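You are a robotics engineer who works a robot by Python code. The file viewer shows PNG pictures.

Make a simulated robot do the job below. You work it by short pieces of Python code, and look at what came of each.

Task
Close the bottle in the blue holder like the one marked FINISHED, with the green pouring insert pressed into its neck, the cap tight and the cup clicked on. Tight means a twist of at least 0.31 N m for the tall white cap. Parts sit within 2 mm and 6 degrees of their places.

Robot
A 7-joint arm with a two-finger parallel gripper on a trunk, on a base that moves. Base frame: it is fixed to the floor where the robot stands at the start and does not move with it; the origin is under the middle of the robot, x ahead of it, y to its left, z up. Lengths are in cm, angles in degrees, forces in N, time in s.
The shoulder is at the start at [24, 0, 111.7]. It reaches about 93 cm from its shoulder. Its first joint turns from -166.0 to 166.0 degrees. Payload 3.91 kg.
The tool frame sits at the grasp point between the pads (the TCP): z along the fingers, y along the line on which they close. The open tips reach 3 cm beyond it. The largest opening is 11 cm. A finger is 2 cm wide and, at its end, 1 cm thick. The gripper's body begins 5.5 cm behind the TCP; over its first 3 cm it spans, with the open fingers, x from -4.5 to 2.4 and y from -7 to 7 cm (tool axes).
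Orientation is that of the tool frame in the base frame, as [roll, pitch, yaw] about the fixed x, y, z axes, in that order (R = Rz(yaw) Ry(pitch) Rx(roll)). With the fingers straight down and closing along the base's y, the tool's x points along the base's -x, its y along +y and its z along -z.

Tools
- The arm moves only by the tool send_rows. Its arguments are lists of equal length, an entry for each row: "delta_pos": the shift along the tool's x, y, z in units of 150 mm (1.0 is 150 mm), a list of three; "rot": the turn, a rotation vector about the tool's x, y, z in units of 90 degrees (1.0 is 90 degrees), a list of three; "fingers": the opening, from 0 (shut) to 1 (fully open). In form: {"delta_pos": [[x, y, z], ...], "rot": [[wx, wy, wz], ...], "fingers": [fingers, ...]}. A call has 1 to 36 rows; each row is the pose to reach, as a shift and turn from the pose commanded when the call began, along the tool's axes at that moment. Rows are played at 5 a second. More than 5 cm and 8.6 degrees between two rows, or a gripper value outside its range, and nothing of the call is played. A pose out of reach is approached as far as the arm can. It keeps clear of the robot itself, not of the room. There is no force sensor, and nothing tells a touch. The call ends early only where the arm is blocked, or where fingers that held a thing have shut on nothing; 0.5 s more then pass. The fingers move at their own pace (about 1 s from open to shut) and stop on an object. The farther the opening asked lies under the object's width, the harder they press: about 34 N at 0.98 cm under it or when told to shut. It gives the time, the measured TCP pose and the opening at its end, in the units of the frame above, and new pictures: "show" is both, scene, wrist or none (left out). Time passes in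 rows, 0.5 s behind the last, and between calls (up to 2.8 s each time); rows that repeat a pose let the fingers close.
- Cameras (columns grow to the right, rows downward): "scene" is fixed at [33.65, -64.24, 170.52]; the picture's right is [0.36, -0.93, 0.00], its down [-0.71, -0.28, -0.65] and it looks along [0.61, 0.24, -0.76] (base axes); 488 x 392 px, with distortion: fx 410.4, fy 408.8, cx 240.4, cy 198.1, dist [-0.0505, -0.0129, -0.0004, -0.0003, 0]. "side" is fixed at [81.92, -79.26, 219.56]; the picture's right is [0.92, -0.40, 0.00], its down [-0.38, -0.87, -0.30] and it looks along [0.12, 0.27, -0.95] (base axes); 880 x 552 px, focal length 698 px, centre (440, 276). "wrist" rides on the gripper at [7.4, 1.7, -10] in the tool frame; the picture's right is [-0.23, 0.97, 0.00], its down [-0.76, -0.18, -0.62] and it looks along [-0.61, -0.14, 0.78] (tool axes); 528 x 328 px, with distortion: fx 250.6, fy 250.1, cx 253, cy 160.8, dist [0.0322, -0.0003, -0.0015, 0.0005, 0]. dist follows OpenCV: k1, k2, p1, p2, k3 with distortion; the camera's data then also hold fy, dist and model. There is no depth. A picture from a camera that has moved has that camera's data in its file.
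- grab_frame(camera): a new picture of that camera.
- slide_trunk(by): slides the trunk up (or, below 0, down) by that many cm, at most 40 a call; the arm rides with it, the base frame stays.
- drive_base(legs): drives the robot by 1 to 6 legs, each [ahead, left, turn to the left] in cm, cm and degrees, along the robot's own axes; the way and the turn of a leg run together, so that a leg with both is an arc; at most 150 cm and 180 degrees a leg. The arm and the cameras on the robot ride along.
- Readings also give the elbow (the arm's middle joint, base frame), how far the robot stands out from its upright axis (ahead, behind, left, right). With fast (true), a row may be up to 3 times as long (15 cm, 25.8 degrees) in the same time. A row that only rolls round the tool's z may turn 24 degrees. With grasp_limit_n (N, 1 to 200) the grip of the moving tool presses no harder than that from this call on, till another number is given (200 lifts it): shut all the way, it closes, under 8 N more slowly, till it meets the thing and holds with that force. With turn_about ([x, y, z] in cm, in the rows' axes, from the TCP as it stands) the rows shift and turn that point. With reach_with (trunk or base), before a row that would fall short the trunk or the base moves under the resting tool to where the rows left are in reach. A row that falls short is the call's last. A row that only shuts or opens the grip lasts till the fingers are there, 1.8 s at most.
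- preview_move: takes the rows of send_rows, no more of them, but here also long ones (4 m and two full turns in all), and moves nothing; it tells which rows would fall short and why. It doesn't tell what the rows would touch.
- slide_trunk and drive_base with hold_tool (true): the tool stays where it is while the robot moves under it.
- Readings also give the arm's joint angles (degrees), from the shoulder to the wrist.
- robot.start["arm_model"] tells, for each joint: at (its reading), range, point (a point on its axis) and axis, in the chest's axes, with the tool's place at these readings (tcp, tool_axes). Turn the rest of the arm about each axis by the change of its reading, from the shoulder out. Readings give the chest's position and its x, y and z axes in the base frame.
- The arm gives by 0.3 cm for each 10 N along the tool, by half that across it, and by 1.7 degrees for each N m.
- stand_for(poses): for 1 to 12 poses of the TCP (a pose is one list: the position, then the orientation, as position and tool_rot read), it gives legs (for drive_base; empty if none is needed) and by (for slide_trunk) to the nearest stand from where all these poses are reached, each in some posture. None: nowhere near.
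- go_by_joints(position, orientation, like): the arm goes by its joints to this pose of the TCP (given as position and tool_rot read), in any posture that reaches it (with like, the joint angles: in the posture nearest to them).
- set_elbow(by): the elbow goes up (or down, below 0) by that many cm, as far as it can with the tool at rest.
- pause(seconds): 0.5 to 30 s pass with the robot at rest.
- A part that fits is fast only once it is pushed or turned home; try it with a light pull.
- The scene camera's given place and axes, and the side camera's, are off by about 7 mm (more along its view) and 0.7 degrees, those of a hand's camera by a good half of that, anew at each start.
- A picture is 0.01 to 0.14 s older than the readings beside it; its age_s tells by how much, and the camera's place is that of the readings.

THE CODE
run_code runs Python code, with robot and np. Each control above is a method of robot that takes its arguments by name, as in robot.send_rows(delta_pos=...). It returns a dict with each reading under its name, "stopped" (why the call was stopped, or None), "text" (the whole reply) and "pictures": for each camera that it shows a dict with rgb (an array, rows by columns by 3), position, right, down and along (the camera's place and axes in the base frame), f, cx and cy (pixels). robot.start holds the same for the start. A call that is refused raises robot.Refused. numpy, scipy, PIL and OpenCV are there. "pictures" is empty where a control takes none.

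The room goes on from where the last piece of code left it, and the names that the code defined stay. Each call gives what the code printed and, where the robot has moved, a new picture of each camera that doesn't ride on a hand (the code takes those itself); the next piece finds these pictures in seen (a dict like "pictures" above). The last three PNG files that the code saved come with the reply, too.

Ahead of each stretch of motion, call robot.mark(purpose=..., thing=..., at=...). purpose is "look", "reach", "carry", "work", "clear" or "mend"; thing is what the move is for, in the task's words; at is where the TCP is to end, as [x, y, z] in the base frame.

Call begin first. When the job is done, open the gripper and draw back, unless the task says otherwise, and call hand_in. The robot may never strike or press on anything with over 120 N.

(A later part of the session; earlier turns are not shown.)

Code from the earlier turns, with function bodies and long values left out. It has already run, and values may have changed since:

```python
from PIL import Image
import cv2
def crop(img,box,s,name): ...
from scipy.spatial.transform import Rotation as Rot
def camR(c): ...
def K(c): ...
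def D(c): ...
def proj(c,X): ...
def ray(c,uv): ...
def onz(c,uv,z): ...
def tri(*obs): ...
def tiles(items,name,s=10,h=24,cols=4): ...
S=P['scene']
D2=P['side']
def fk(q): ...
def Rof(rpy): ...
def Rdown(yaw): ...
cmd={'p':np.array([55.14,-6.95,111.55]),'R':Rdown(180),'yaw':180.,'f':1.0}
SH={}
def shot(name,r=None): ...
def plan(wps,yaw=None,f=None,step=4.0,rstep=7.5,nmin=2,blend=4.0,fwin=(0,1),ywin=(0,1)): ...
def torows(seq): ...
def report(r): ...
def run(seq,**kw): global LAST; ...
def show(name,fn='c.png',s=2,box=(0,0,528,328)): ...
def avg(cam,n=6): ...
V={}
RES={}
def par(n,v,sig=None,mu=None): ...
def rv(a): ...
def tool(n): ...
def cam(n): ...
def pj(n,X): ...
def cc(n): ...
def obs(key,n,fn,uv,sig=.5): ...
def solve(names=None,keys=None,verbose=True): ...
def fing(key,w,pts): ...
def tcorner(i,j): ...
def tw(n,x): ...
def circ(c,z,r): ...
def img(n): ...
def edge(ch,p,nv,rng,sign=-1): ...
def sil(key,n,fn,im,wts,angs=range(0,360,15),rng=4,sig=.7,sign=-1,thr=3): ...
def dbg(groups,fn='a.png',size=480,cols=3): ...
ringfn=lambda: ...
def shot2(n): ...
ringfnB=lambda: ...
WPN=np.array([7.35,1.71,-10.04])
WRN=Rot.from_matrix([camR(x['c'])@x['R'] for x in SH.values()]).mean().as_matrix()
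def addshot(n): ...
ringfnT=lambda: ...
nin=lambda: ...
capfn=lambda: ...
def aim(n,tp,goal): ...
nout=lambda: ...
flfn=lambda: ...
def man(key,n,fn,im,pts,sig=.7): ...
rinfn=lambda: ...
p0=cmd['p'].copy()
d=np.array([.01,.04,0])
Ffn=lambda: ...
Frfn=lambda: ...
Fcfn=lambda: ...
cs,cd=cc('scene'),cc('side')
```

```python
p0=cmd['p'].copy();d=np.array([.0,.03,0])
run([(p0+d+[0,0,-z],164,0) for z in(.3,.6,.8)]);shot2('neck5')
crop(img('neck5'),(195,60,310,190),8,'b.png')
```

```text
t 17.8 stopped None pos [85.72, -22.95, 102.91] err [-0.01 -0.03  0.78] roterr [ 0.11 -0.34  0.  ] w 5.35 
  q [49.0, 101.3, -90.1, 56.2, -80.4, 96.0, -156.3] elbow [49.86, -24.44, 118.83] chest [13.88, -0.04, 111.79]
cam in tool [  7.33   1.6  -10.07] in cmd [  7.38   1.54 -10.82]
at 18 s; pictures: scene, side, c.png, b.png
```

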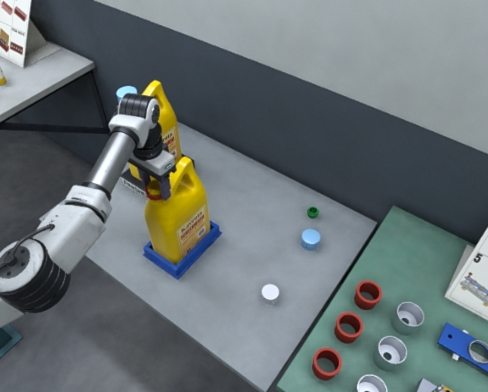

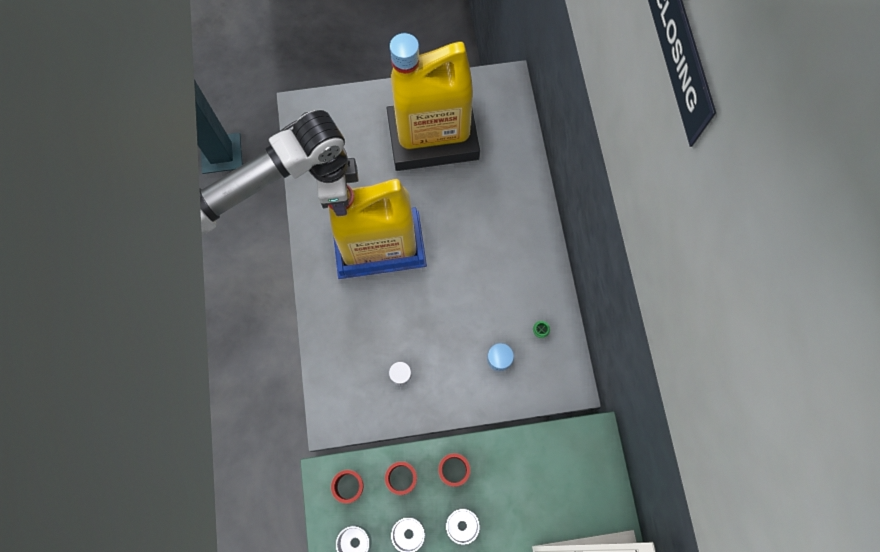

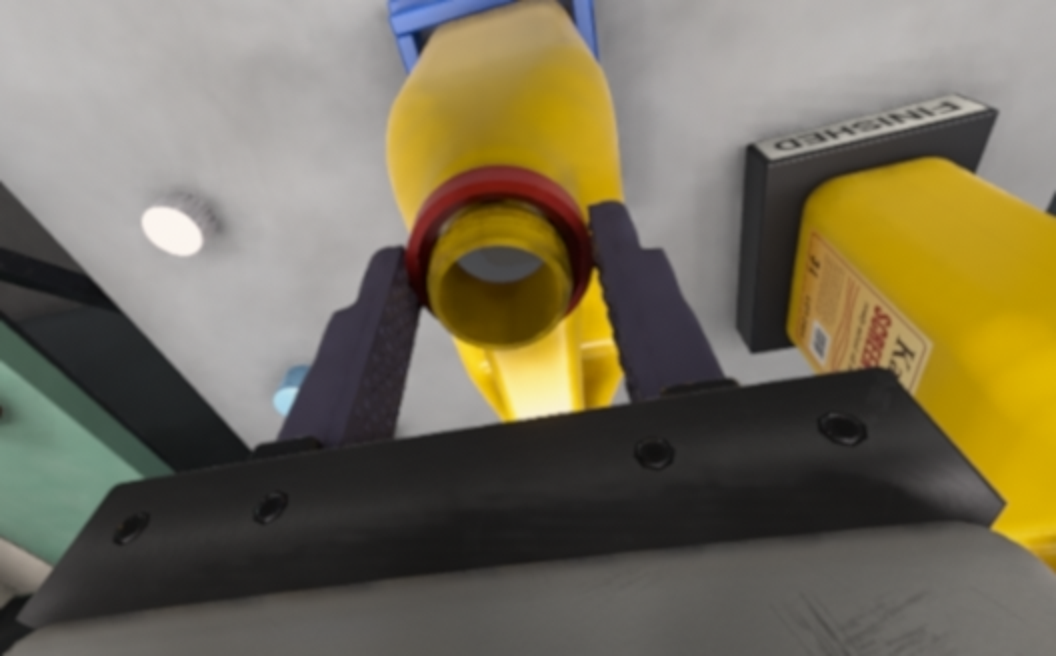

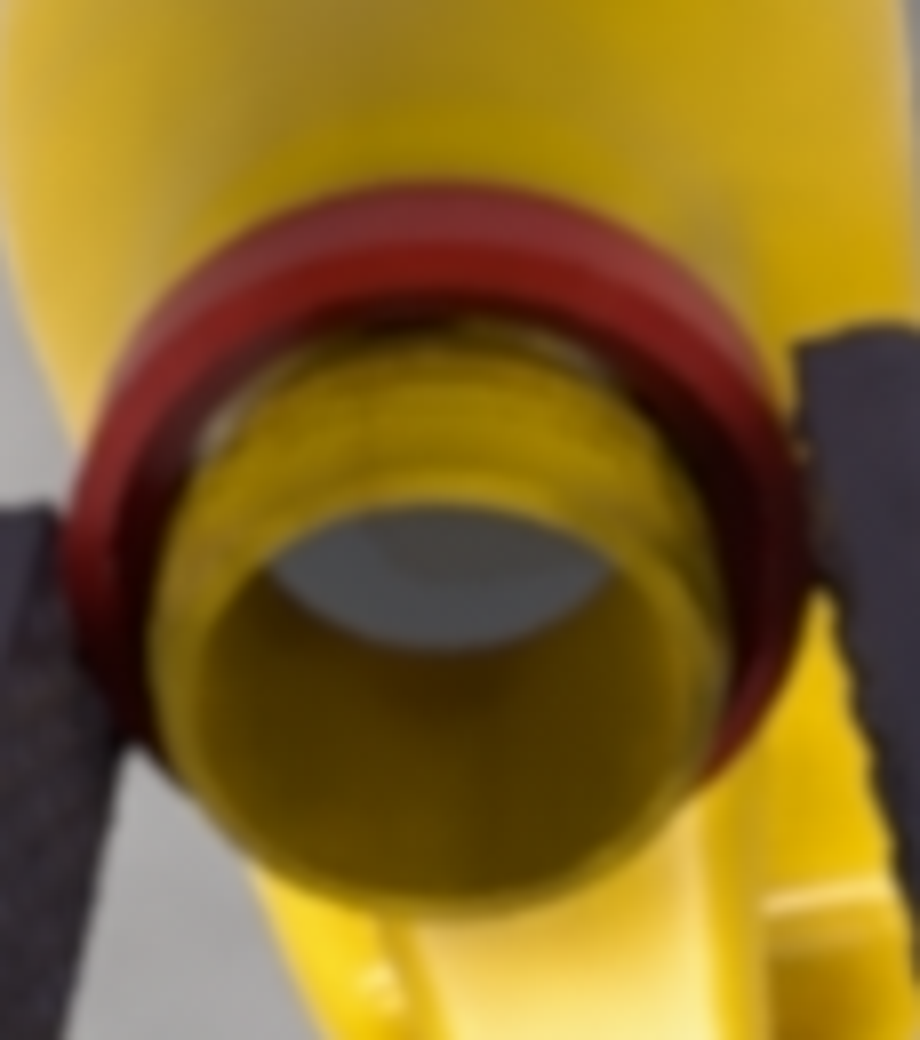

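```python
p0=cmd['p'].copy()
robot.mark(purpose='work',thing='red ring',at=[85.73,-22.92,103.1])
run([(np.r_[p0[:2],z],164,0) for z in(102.6,102.95,103.1)]);shot2('neck6')
crop(img('neck6'),(195,60,310,190),8,'b.png')
```

```text
t 18.8 stopped None pos [85.63, -22.9, 102.91] err [-0.1   0.02 -0.19] roterr [-0.04  0.22  0.1 ] w 5.29 
  q [49.1, 101.6, -90.1, 56.4, -80.3, 96.4, -156.3] elbow [49.67, -24.43, 119.15] chest [13.98, 0.06, 111.7]
cam in tool [  7.37   1.72 -10.  ] in cmd [ 7.44  1.72 -9.83]
at 19 s; pictures: scene, side, c.png, b.png
```

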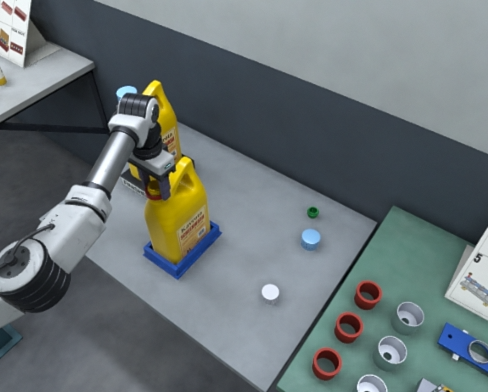

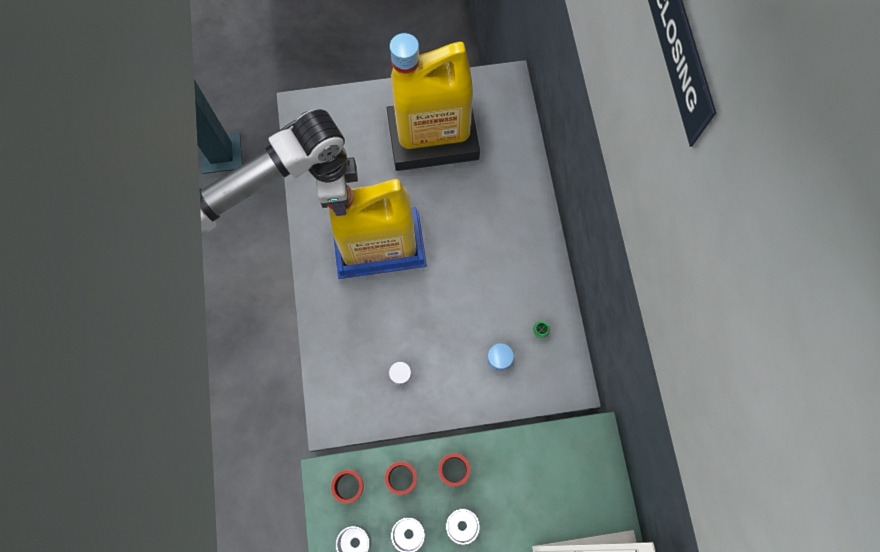

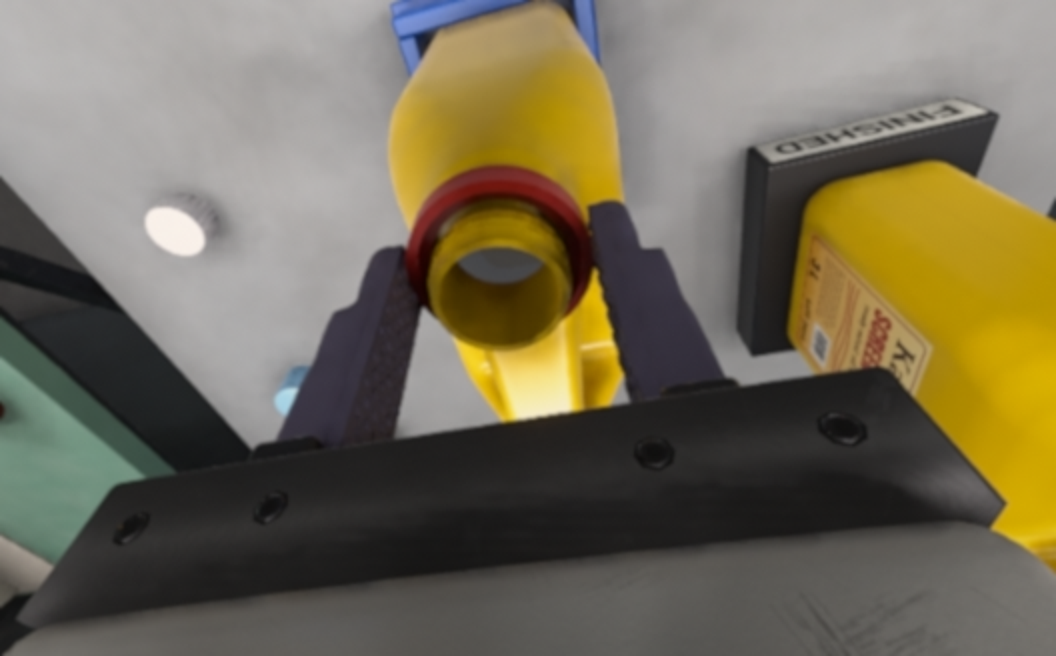

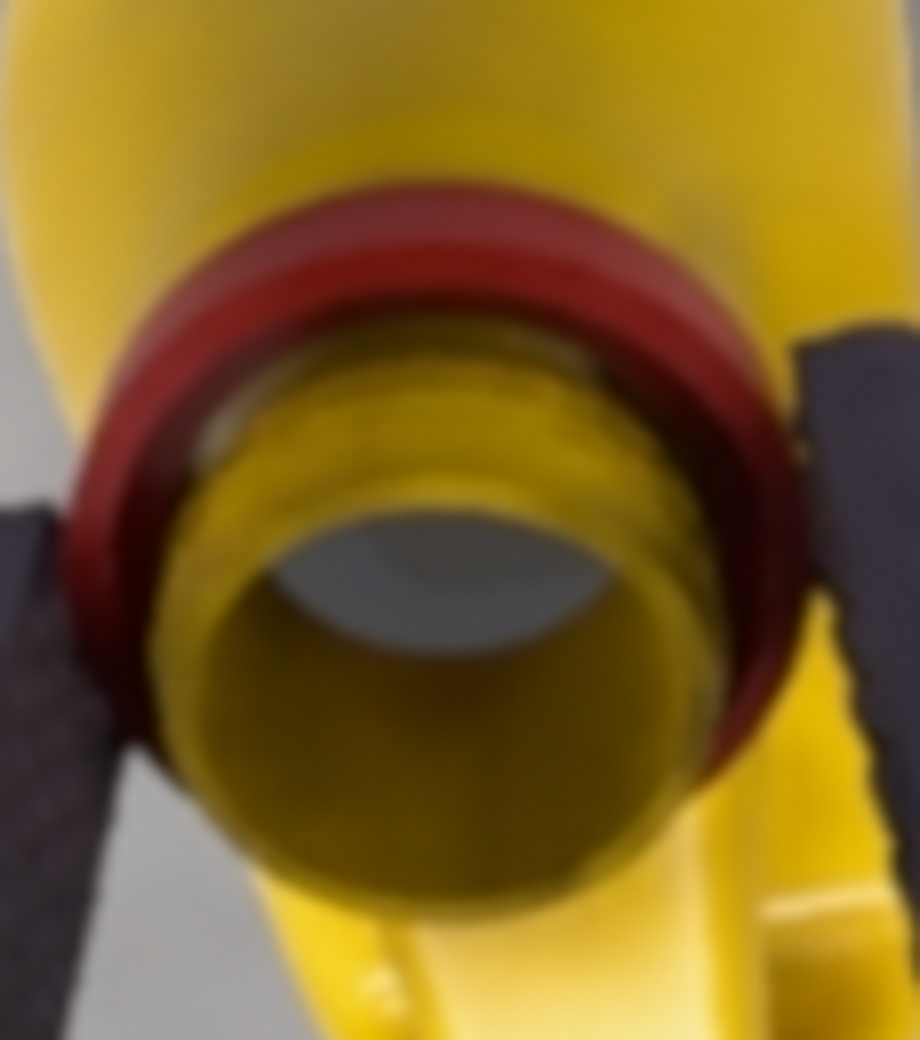

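```python
p0=cmd['p'].copy()
robot.mark(purpose='clear',thing='red ring',at=[85.73,-22.92,110])
f=6.6/11
run([(p0,164,f)]+[(np.r_[p0[:2],z],164,f) for z in(104,106,108.5,110)]);shot2('neck7')
crop(img('neck7'),(195,30,310,160),8,'b.png')
cs,cd=cc('scene'),cc('side')
print('ins',tri((cs,(313,212.3)),(cd,(541.6,329.3))),'cup',tri((cs,(311.1,236.3)),(cd,(500.8,355.8))))
```

```text
t 20.6 stopped None pos [85.78, -22.97, 109.77] err [ 0.05 -0.05 -0.23] roterr [0.05 0.19 0.1 ] w 6.59 
  q [45.6, 106.6, -88.2, 48.4, -78.5, 102.3, -159.8] elbow [50.71, -22.24, 122.07] chest [13.95, 0.07, 111.71]
cam in tool [  7.21   1.64 -10.37] in cmd [  7.11   1.6  -10.17]
ins (array([115.13, -56.66,  73.4 ]), [0.01, 0.01]) cup (array([104.29, -58.66,  75.74]), [0.02, 0.02])
at 21 s; pictures: scene, side, c.png, b.png
```

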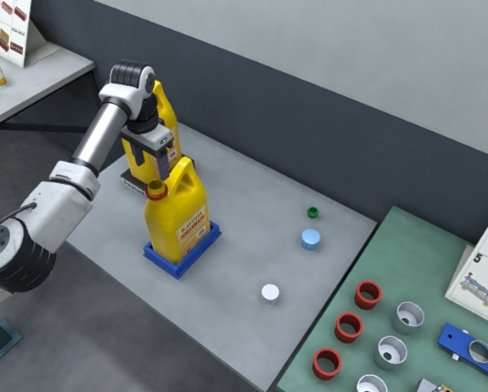

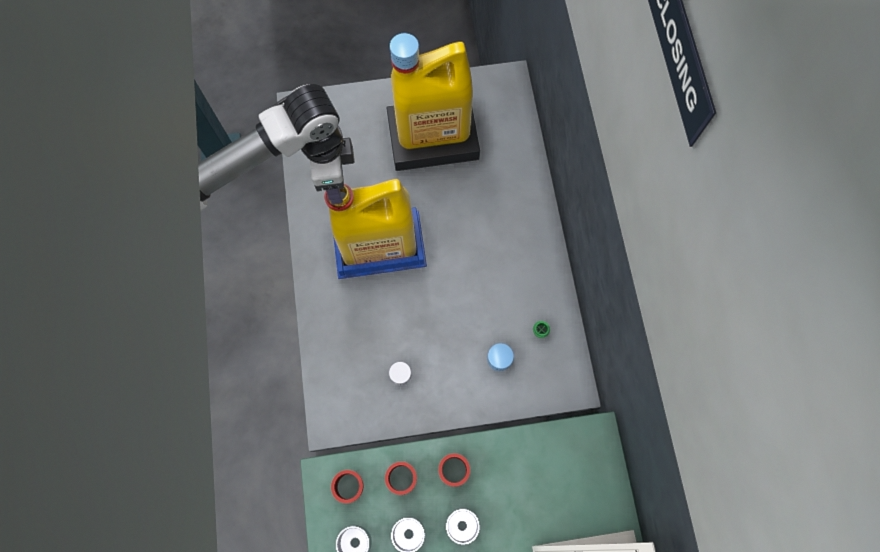

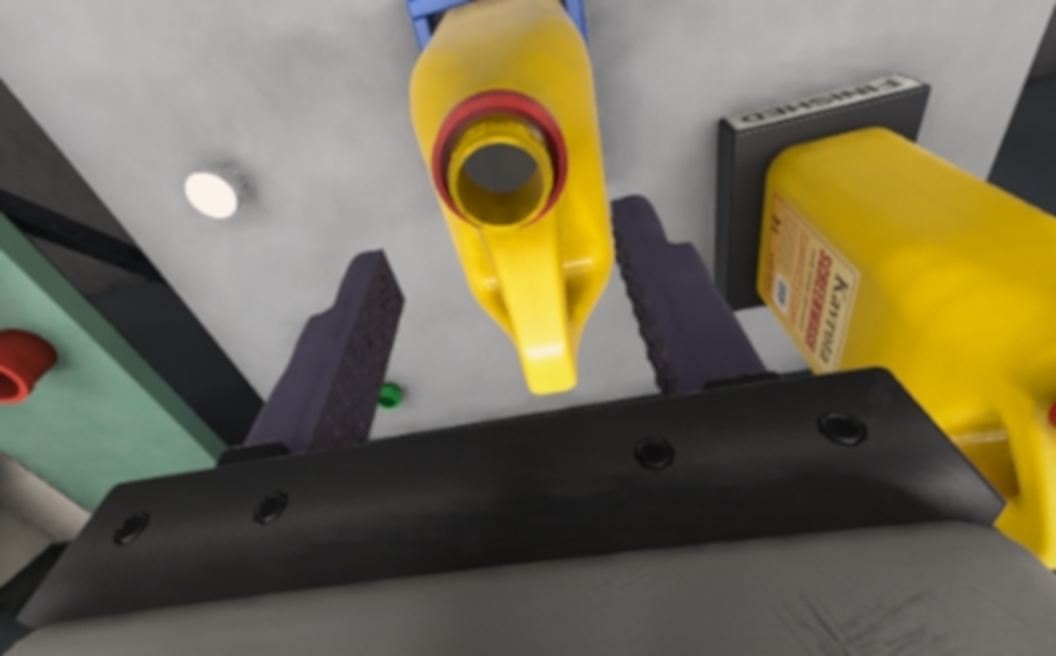

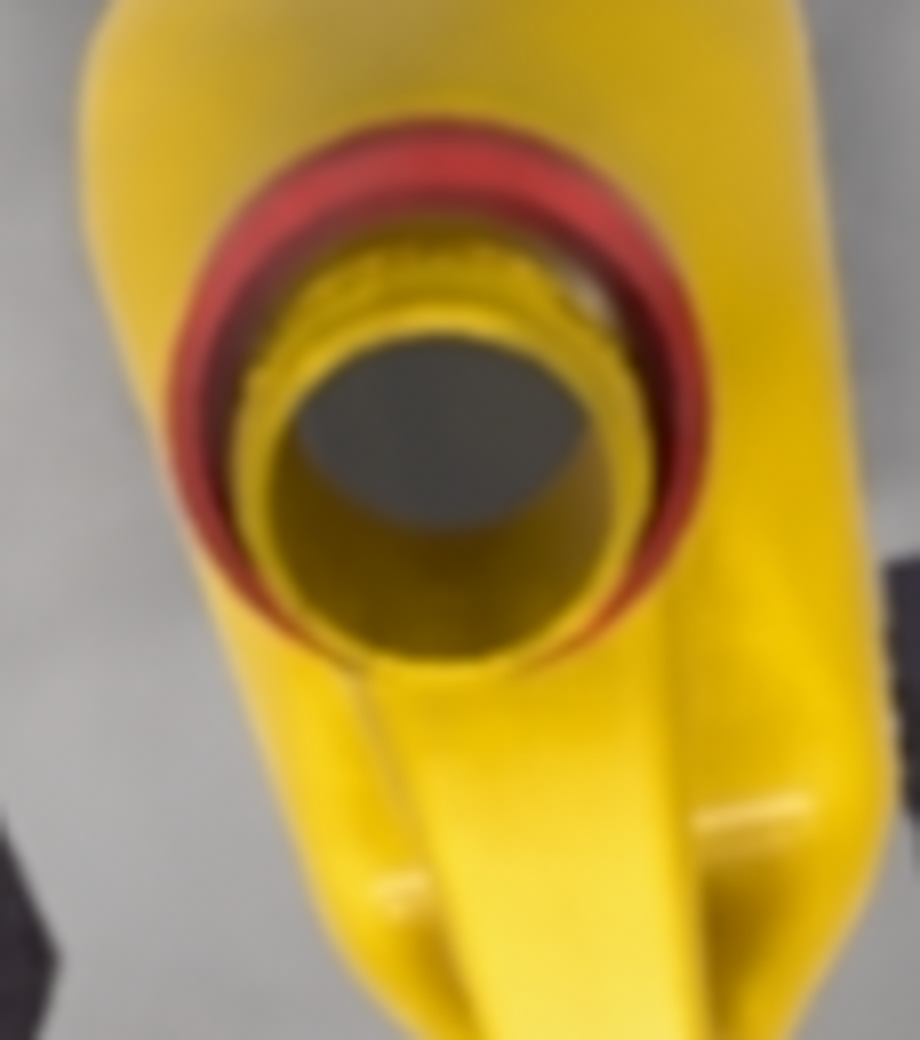

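```python
def addshot(n,wc=.6):
    x=SH[n];Rc=camR(x['c']).T@WRN;dr=Rot.from_matrix(Rc@x['R'].T).as_rotvec(degrees=True)
    pc=x['c']['position']-rv(dr*wc)@x['R']@WPN
    par('s_'+n,np.r_[(pc-x['p'])*wc,dr*wc],[.055]*3+[.07]*3)
addshot('neck7',1.)
sil('n7','neck7',nin,img('neck7'),[.5,.5,0],rng=3,sign=1,sig=.5)
sil('capneck7','neck7',capfn,img('neck7'),[.3,.5,.2],rng=3)
print(RES['n7']().round(1))
robot.mark(purpose='reach',thing='green pouring insert',at=[115.1,-56.6,110])
r=robot.drive_base(legs=[[30.5,-29,-3]]);LAST=r;print(r['text'])
```

```text
[ 2.5  0.5 -0.7 -2.8 -3.8 -4.5 -4.8 -5.  -5.  -4.8 -4.5 -3.5 -1.8  0.
  1.5  3.2  4.2  4.8  5.   5.   5.   4.8  4.5  3.8]
t: 23.6
position: [113.67, -56.96, 109.96]
tool_rot: [180.0, -0.2, 161.2]
gripper_width: 6.59
joint angles: [45.6, 106.6, -88.3, 48.4, -78.5, 102.3, -159.8]
elbow: [78.49, -54.31, 122.32]
trunk travel left (down, up): [-63.2, 5.0]
robot x, y, heading: [29.28, -29.69, -3.0]
stands out: [90.5, 34.0, 34.0, 34.0]
chest position: [43.06, -30.44, 111.75]
chest axes: [[0.9987, -0.0509, 0.0006], [0.0509, 0.9987, -0.0004], [-0.0006, 0.0004, 1.0]]
at 24 s; pictures: scene, side
```

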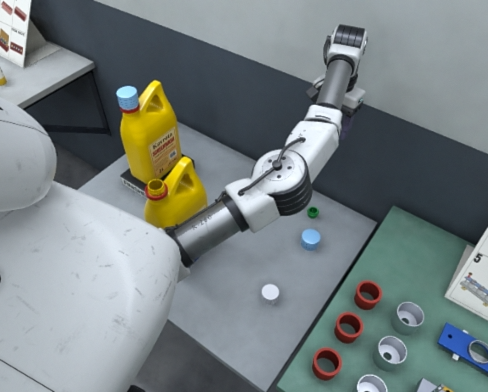

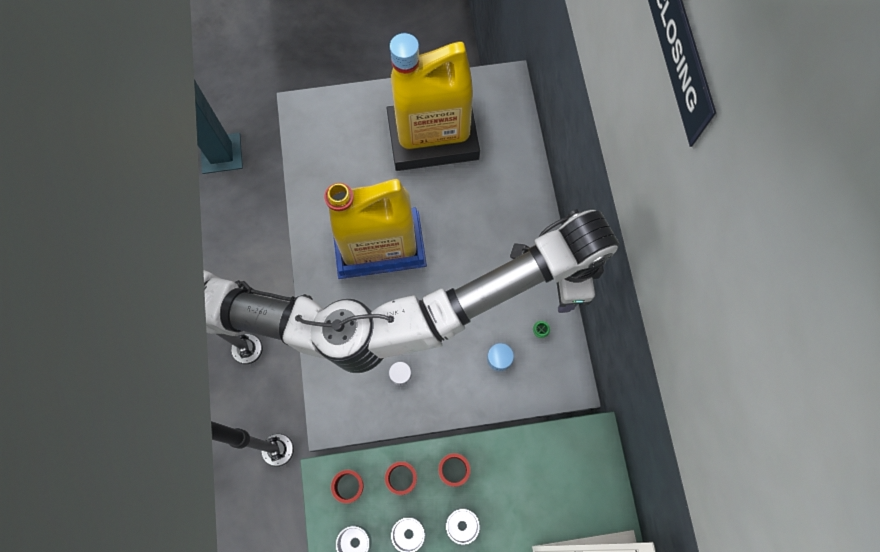

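```python
RES.pop('n7')
cmd.update(p=np.array([113.67,-56.96,110.0]),yaw=161.1,R=Rdown(161.1))
shot2('ins0');show('ins0','a.png')
robot.mark(purpose='reach',thing='green pouring insert',at=[115.1,-56.65,76.5])
sq=plan([[115.1,-56.65,90],[115.1,-56.65,79.5]],yaw=164,f=5.6/11,blend=8)
print(robot.preview_move(**torows(sq))['text'])
run(sq);shot2('ins1')
crop(img('ins1'),(200,55,310,165),8,'b.png')
```

```text
cam in tool [ 7.37  1.74 -9.98] in cmd [ 7.33  1.73 -9.97]
every row is in reach
t 26.3 stopped None pos [114.99, -56.75, 79.31] err [-0.11 -0.1  -0.19] roterr [0.08 0.29 0.2 ] w 5.48 
  q [45.1, 83.2, -99.2, 50.6, -89.3, 78.8, -161.2] elbow [79.71, -55.17, 106.85] chest [43.12, -30.53, 111.83]
cam in tool [  7.35   1.76 -10.21] in cmd [  7.38   1.61 -10.06]
at 26 s; pictures: scene, side, a.png, c.png, b.png
```

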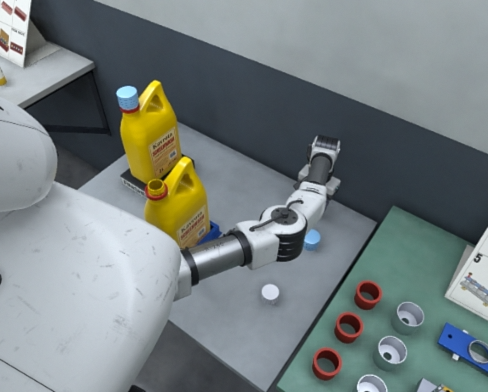

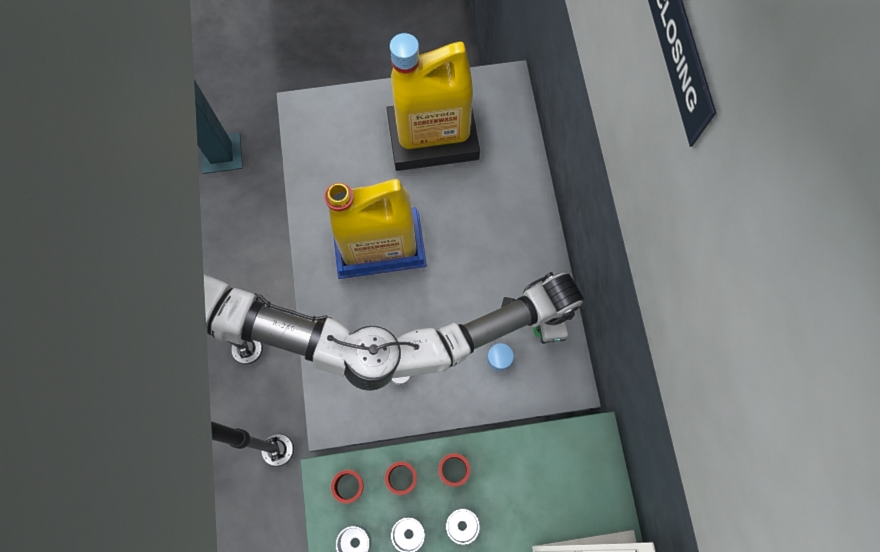

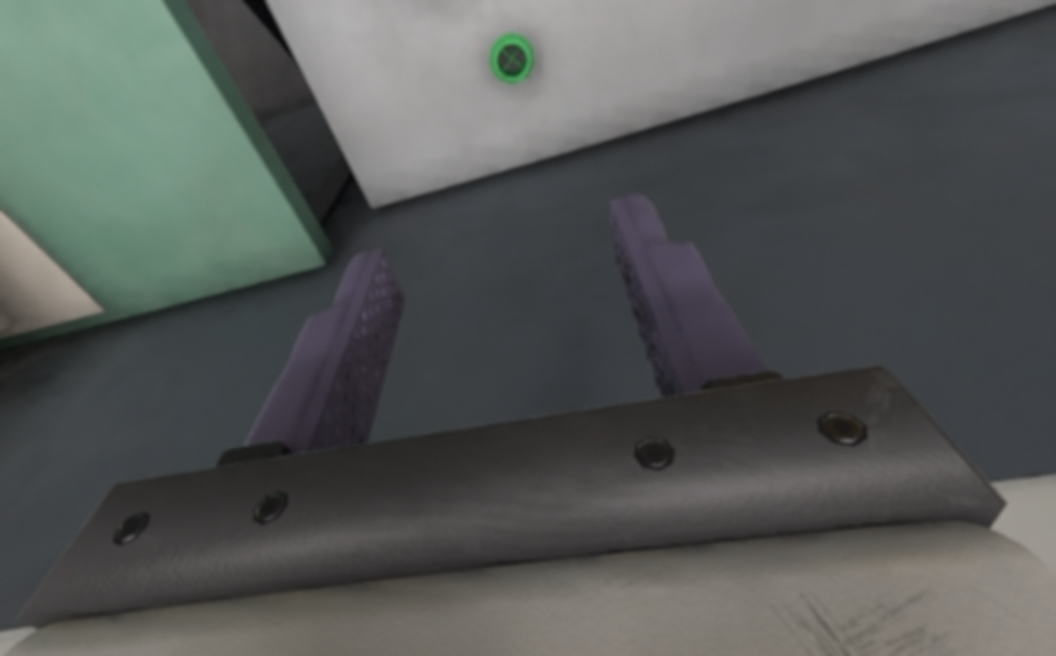

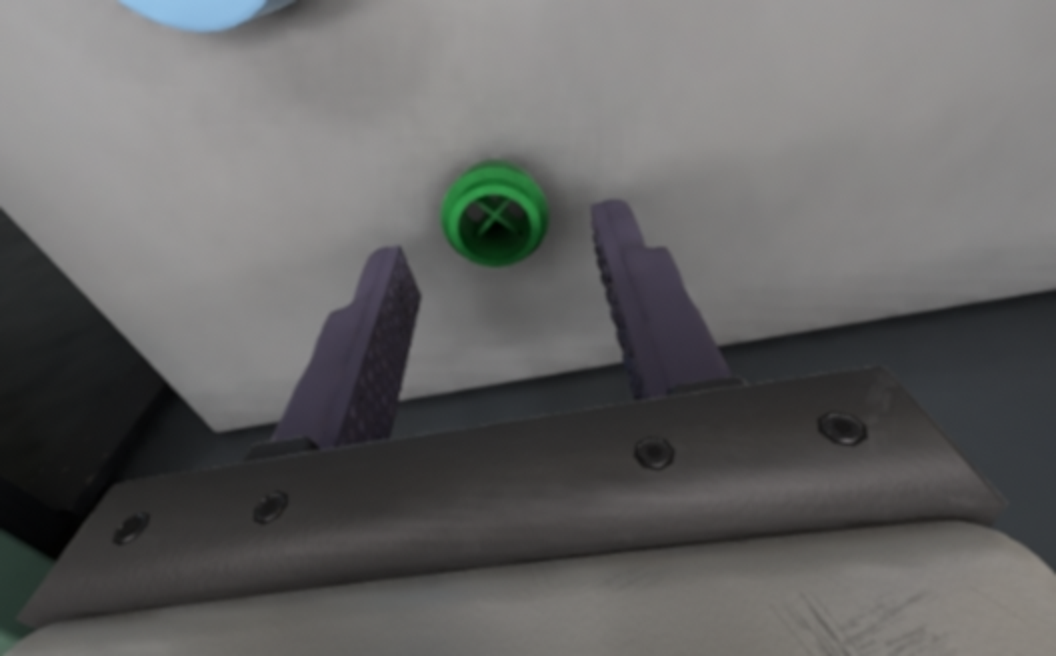

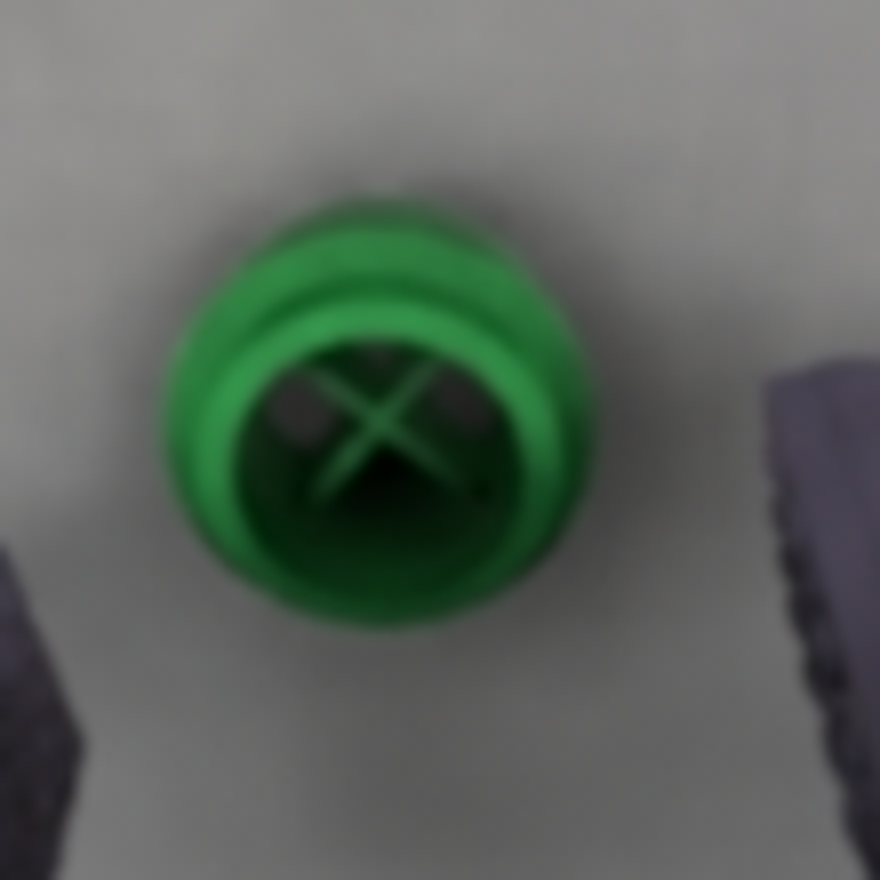

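```python
par('ins',[115.1,-56.65]);par('ip',1.45,.12);par('if',[1.3,1.8],[.6,.3]);par('ift',.22,.06);par('it',[2.4,1.45,1.15],[.6,.3,.3])
ipl=lambda:circ(V['ins'],V['tz'][0],V['ip'][0])
ifl=lambda:circ(V['ins'],V['tz'][0]+V['if'][0],V['if'][1])
ifb=lambda:circ(V['ins'],V['tz'][0]+V['if'][0]-V['ift'][0],V['if'][1])
ito=lambda:circ(V['ins'],V['tz'][0]+V['it'][0],V['it'][1])
iti=lambda:circ(V['ins'],V['tz'][0]+V['it'][0],V['it'][2])
iall=lambda:np.vstack([ipl(),ifl(),ifb(),ito()])
T=lambda L:[(200+x/8,55+y/8) for x,y in L]
man('iti1','ins1',iti,img('ins1'),T([(380,335),(232,470),(527,470),(275,375),(485,375),(380,600)]),.5)
man('ito1','ins1',ito,img('ins1'),T([(380,296),(197,465),(563,465),(255,342),(505,342),(380,631)]),.5)
man('ifl1','ins1',ifl,img('ins1'),T([(380,228),(290,248),(470,248)]),1.2)
obs('tc_i0','ins0',lambda:tcorner(1,0),(185.5,104.5),.7);obs('tc_i1','ins1',lambda:tcorner(1,0),(108,216.5),.7)
names=['ins','ip','if','ift','it']
solve(names,['iti1','ito1','ifl1'],verbose=False)
V['ins']=np.array([115.1,-56.7]);V['if']=np.array([1.3,1.8]);V['it']=np.array([2.4,1.45,1.15])
for it in range(2):
    for n in('ins0','ins1','scene','side'): sil('is'+n,n,iall,img(n),[-1,.6,-.3],rng=5 if n=='ins1' else 2.5,thr=2)
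    sil('isneck7','neck7',iall,img('neck7'),[-1,.6,-.3],rng=2.5,angs=range(-120,121,15),thr=2)
    for n in('ins0','scene','side'): sil('iti'+n,n,iti,img(n),[0,1,0],rng=2,sign=1,sig=1.)
    ks=[k for k in RES if k.startswith(('is','it','if','tc_i'))]
    solve(names+['s_ins0','s_ins1','s_neck7'],ks+['capneck7'],verbose=it)
dbg([['isins1','iti1','ito1','ifl1'],['isins0','itiins0'],['isscene','itiscene'],['isside','itiside'],'isneck7'])
print(tool('ins1')[0],V['tz'])
```

```text
ins [114.97 -56.77] +- [0.04 0.03]
ip [1.29] +- [0.04]
if [1.99 1.79] +- [0.1  0.01]
ift [0.19] +- [0.06]
it [2.54 1.49 1.18] +- [0.08 0.02 0.01]
{'iti1': 0.6, 'ito1': 0.4, 'ifl1': 0.4, 'tc_i0': 0.7, 'tc_i1': 0.3, 'isins0': 0.2, 'isins1': 0.4, 'isscene': 0.6, 'isside': 0.4, 'isneck7': 0.9, 'itiins0': 0.3, 'itiscene': 0.5, 'itiside': 0.4, 'capneck7': 0.4}
[115.00210596 -56.53859157  79.36017434] [71.9859866]
at 26 s; pictures: a.png
```

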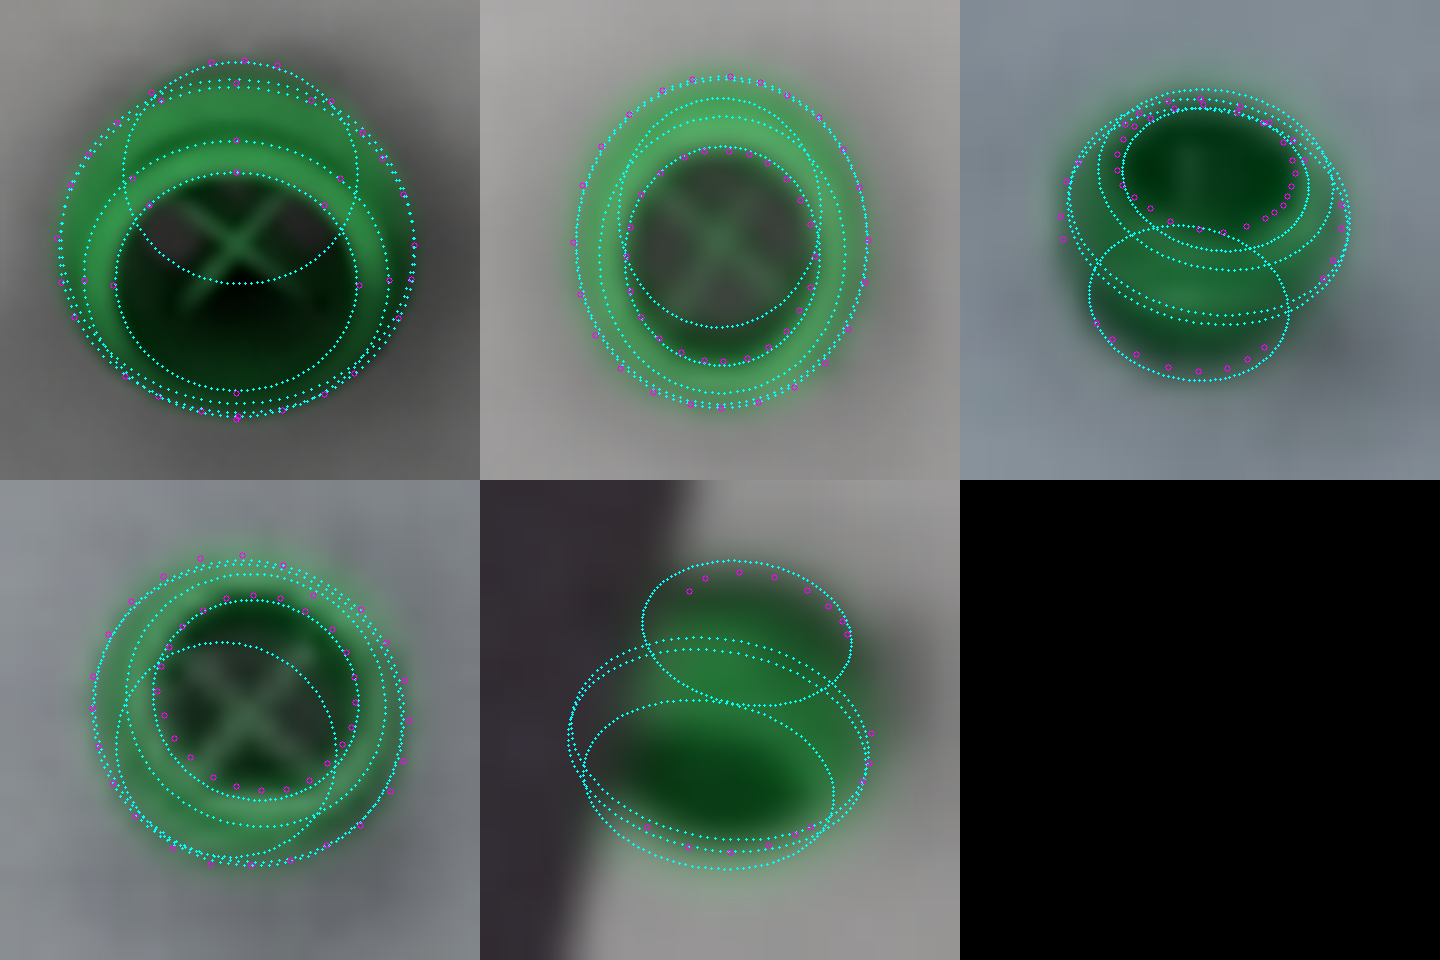

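```python
ns=['start','ring1','ring2','ring3','ring4','neck1','neck2','neck3','neck4','neck5','neck6','neck7']
SM=np.mean([SH[n]['scene']['rgb'] for n in ns],0);DM=np.mean([SH[n]['side']['rgb'] for n in ns],0)
def enh(im,c,h,lo,hi,size=500):
    y=im.astype(np.float32)@np.array([.299,.587,.114],np.float32);y=y[c[1]-h:c[1]+h,c[0]-h:c[0]+h]
    y=cv2.resize(y,(size,size),interpolation=cv2.INTER_LANCZOS4);return np.clip((y-lo)/(hi-lo)*255,0,255).astype(np.uint8)
Image.fromarray(np.hstack([enh(SM,(313,213),10,20,130),enh(img('ins1'),(247,107),32,30,125),enh(DM,(541,329),12,40,150)])).save('b.png')
par('ip',1.49,.02);par('ift',.3,.15)
solve(names+['s_ins0','s_ins1','s_neck7'],ks+['capneck7'])
dbg([['isins1','iti1','ito1','ifl1'],['isins0','itiins0'],['isscene','itiscene'],['isside','itiside'],'isneck7'])
print(tool('ins1')[0],V['tz'])
```

```text
ins [115.05 -56.76] +- [0.03 0.03]
ip [1.43] +- [0.03]
if [1.74 1.81] +- [0.09 0.01]
ift [0.16] +- [0.13]
it [2.32 1.52 1.2 ] +- [0.07 0.01 0.01]
{'iti1': 0.6, 'ito1': 0.4, 'ifl1': 0.4, 'tc_i0': 0.5, 'tc_i1': 0.4, 'isins0': 0.1, 'isins1': 0.4, 'isscene': 0.6, 'isside': 0.4, 'isneck7': 0.9, 'itiins0': 0.3, 'itiscene': 0.7, 'itiside': 0.4, 'capneck7': 0.3}
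[114.97584187 -56.46358366  79.3687833 ] [71.9859866]
at 26 s; pictures: b.png, a.png
```

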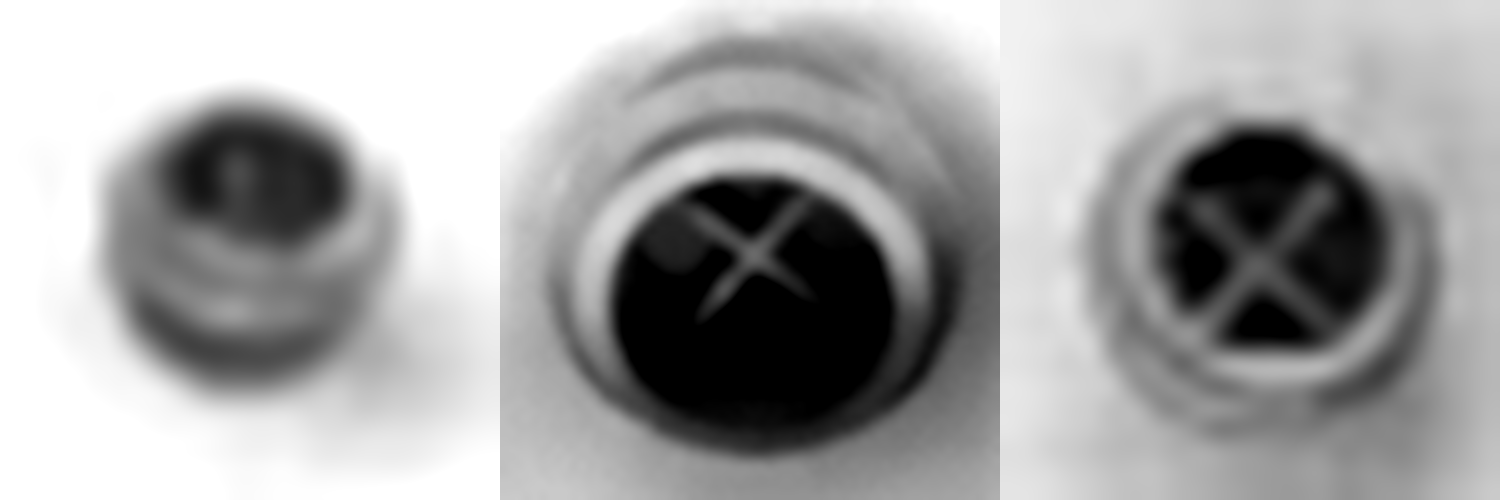

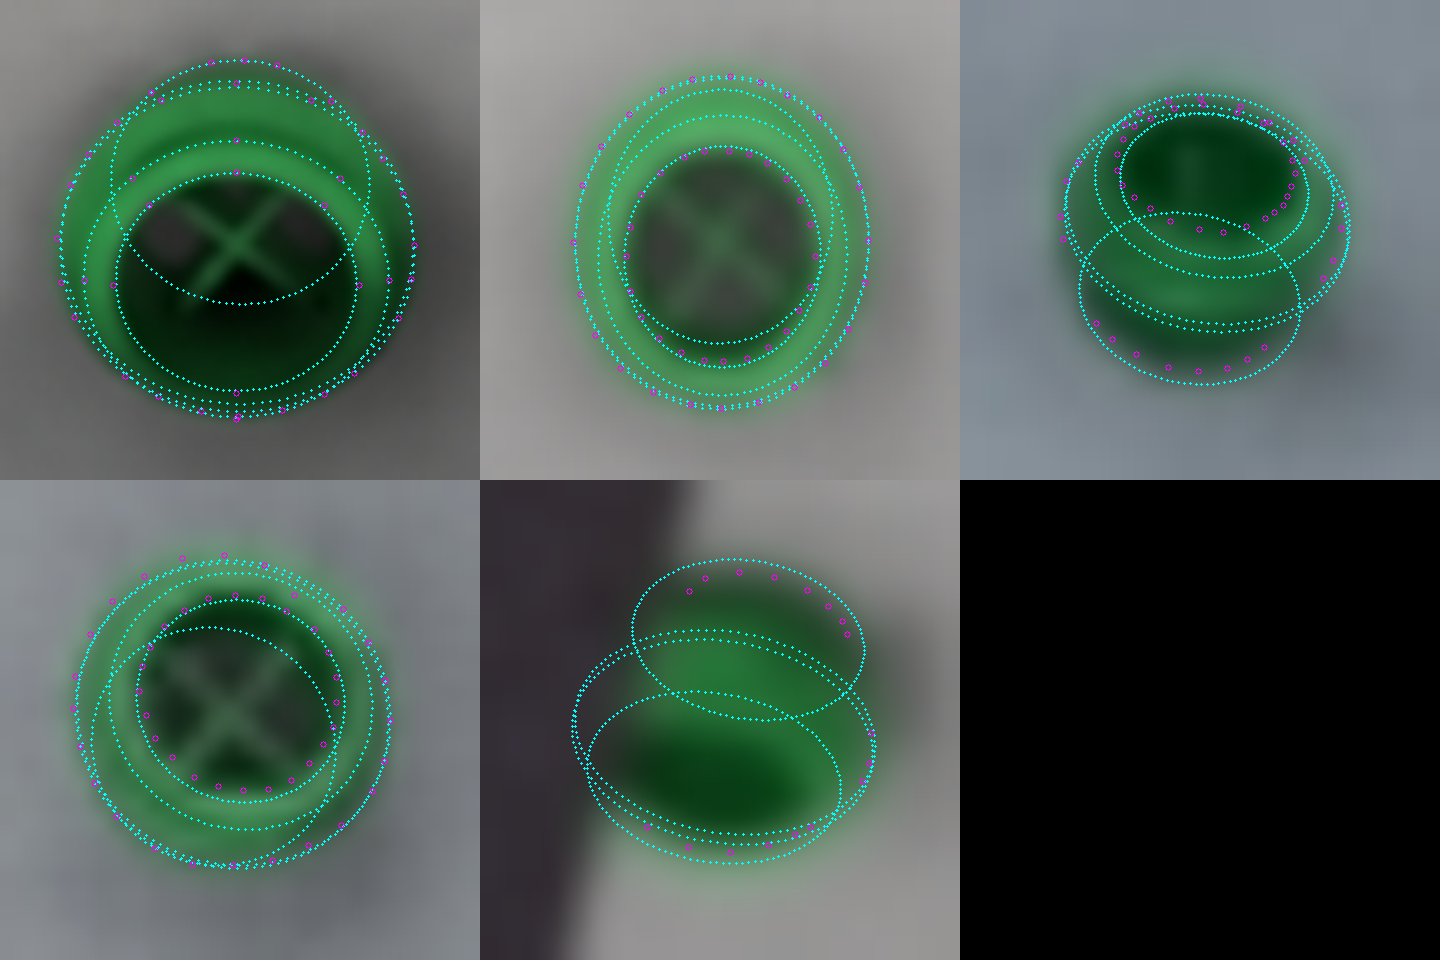

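```python
par('ip',1.33,.08);par('ift',.25,.06)
RES.pop('tc_i1');ks.remove('tc_i1')
solve(names+['s_ins0','s_ins1','s_neck7'],ks+['capneck7']);print(tool('ins1')[0])
tgt=np.r_[cmd['p'][:2]+[0,-.25],76.98]
robot.mark(purpose='reach',thing='green pouring insert',at=tgt.round(2).tolist())
sq=plan([tgt],step=1.,f=4.6/11)+[(tgt,164,0.)]
run(sq);shot2('ins2')
crop(img('ins2'),(200,65,310,175),8,'b.png')
```

```text
ins [114.97 -56.77] +- [0.04 0.03]
ip [1.28] +- [0.04]
if [2.01 1.79] +- [0.09 0.01]
ift [0.22] +- [0.06]
it [2.55 1.49 1.18] +- [0.08 0.02 0.01]
{'iti1': 0.6, 'ito1': 0.4, 'ifl1': 0.4, 'tc_i0': 0.7, 'isins0': 0.2, 'isins1': 0.4, 'isscene': 0.6, 'isside': 0.4, 'isneck7': 0.9, 'itiins0': 0.3, 'itiscene': 0.5, 'itiside': 0.3, 'capneck7': 0.4}
[115.00608593 -56.5398653   79.36464053]
t 28.2 stopped None pos [115.04, -56.89, 76.86] err [-0.06  0.01 -0.12] roterr [0.05 0.19 0.2 ] w 2.92 
  q [44.0, 81.2, -99.9, 47.8, -89.9, 77.0, -162.6] elbow [80.14, -54.31, 105.29] chest [43.12, -30.53, 111.83]
cam in tool [  7.36   1.6  -10.08] in cmd [ 7.39  1.56 -9.99]
at 28 s; pictures: scene, side, c.png, b.png
```

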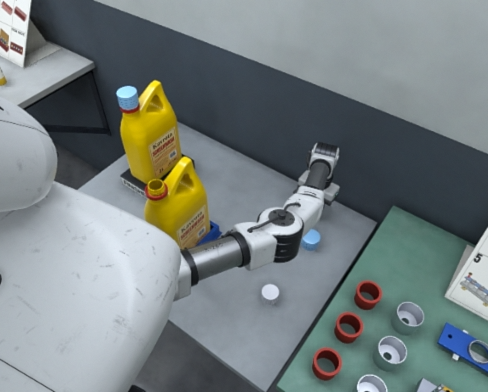

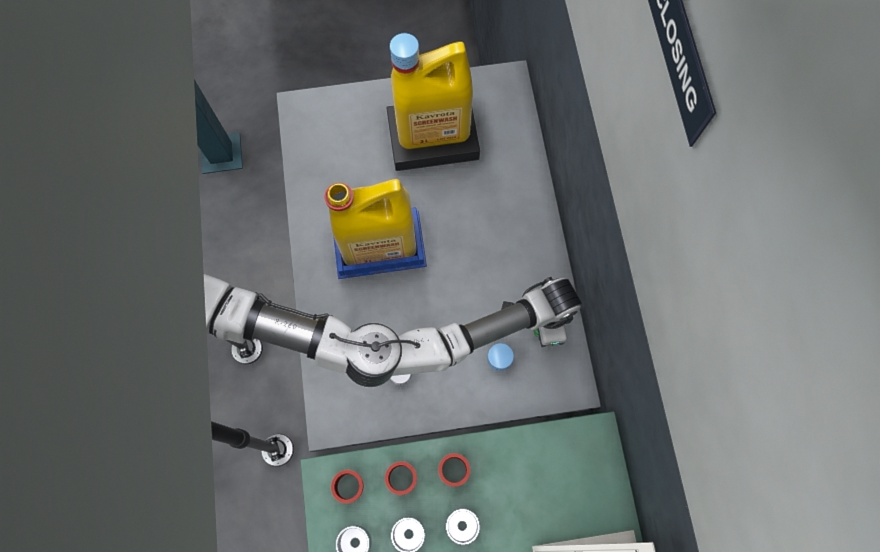

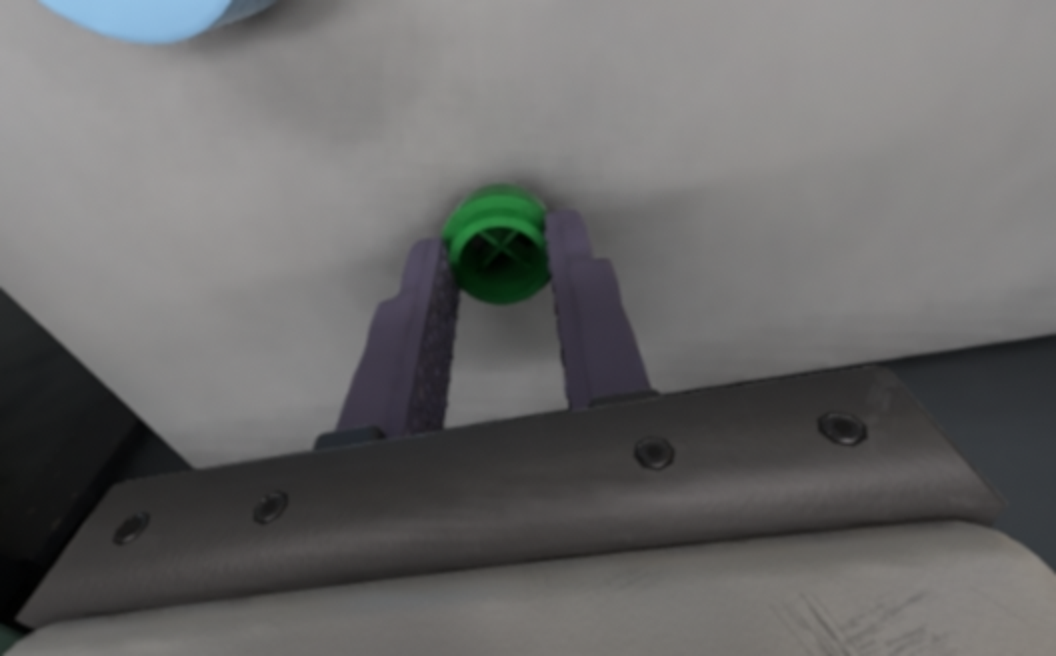

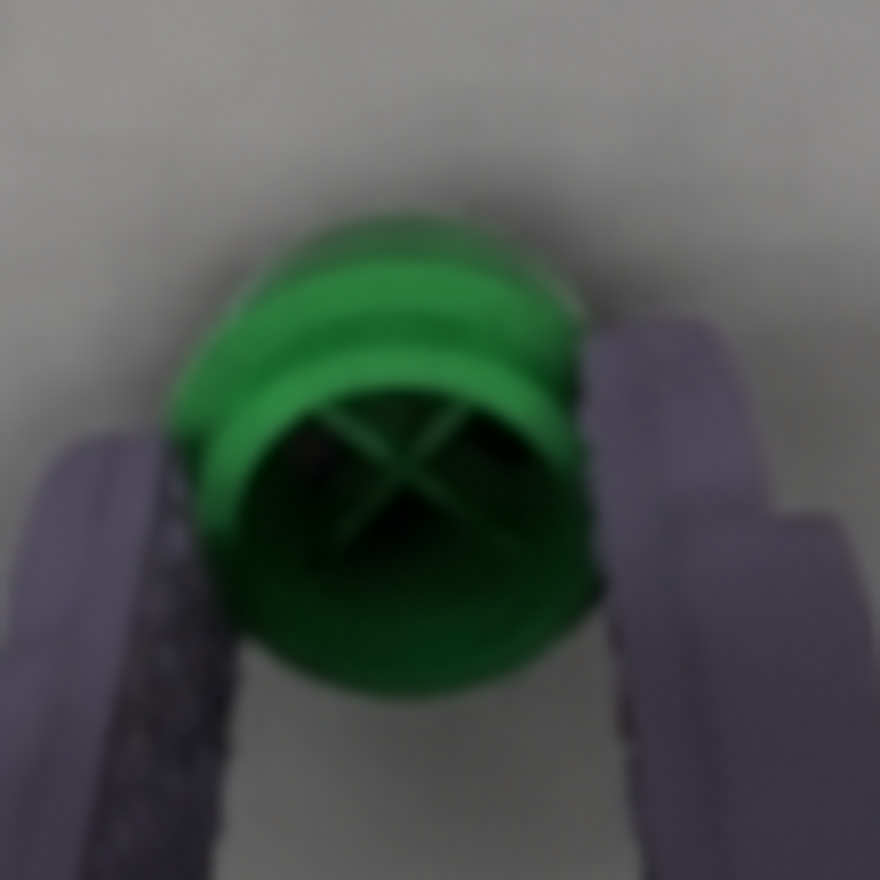

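```python
robot.mark(purpose='carry',thing='green pouring insert',at=[85.7,-23.0,105.6])
sq=plan([[115,-56.8,92],[102,-46,113.5],[85.72,-22.98,114],[85.72,-22.98,112]],blend=12)
print(len(sq),robot.preview_move(**torows(sq))['text'])
run(sq);shot2('ins3')
crop(img('ins3'),(195,30,310,160),8,'b.png')
```

```text
23 every row is in reach
t 33.1 stopped None pos [85.71, -23.07, 111.92] err [-0.01 -0.09 -0.08] roterr [0.08 0.29 0.2 ] w 2.92 
  q [54.6, 112.8, -64.8, 125.3, -56.7, 95.5, -89.6] elbow [73.58, -56.73, 127.07] chest [43.28, -30.51, 111.73]
cam in tool [  7.33   1.65 -10.07] in cmd [  7.27   1.54 -10.03]
at 33 s; pictures: scene, side, c.png, b.png
```

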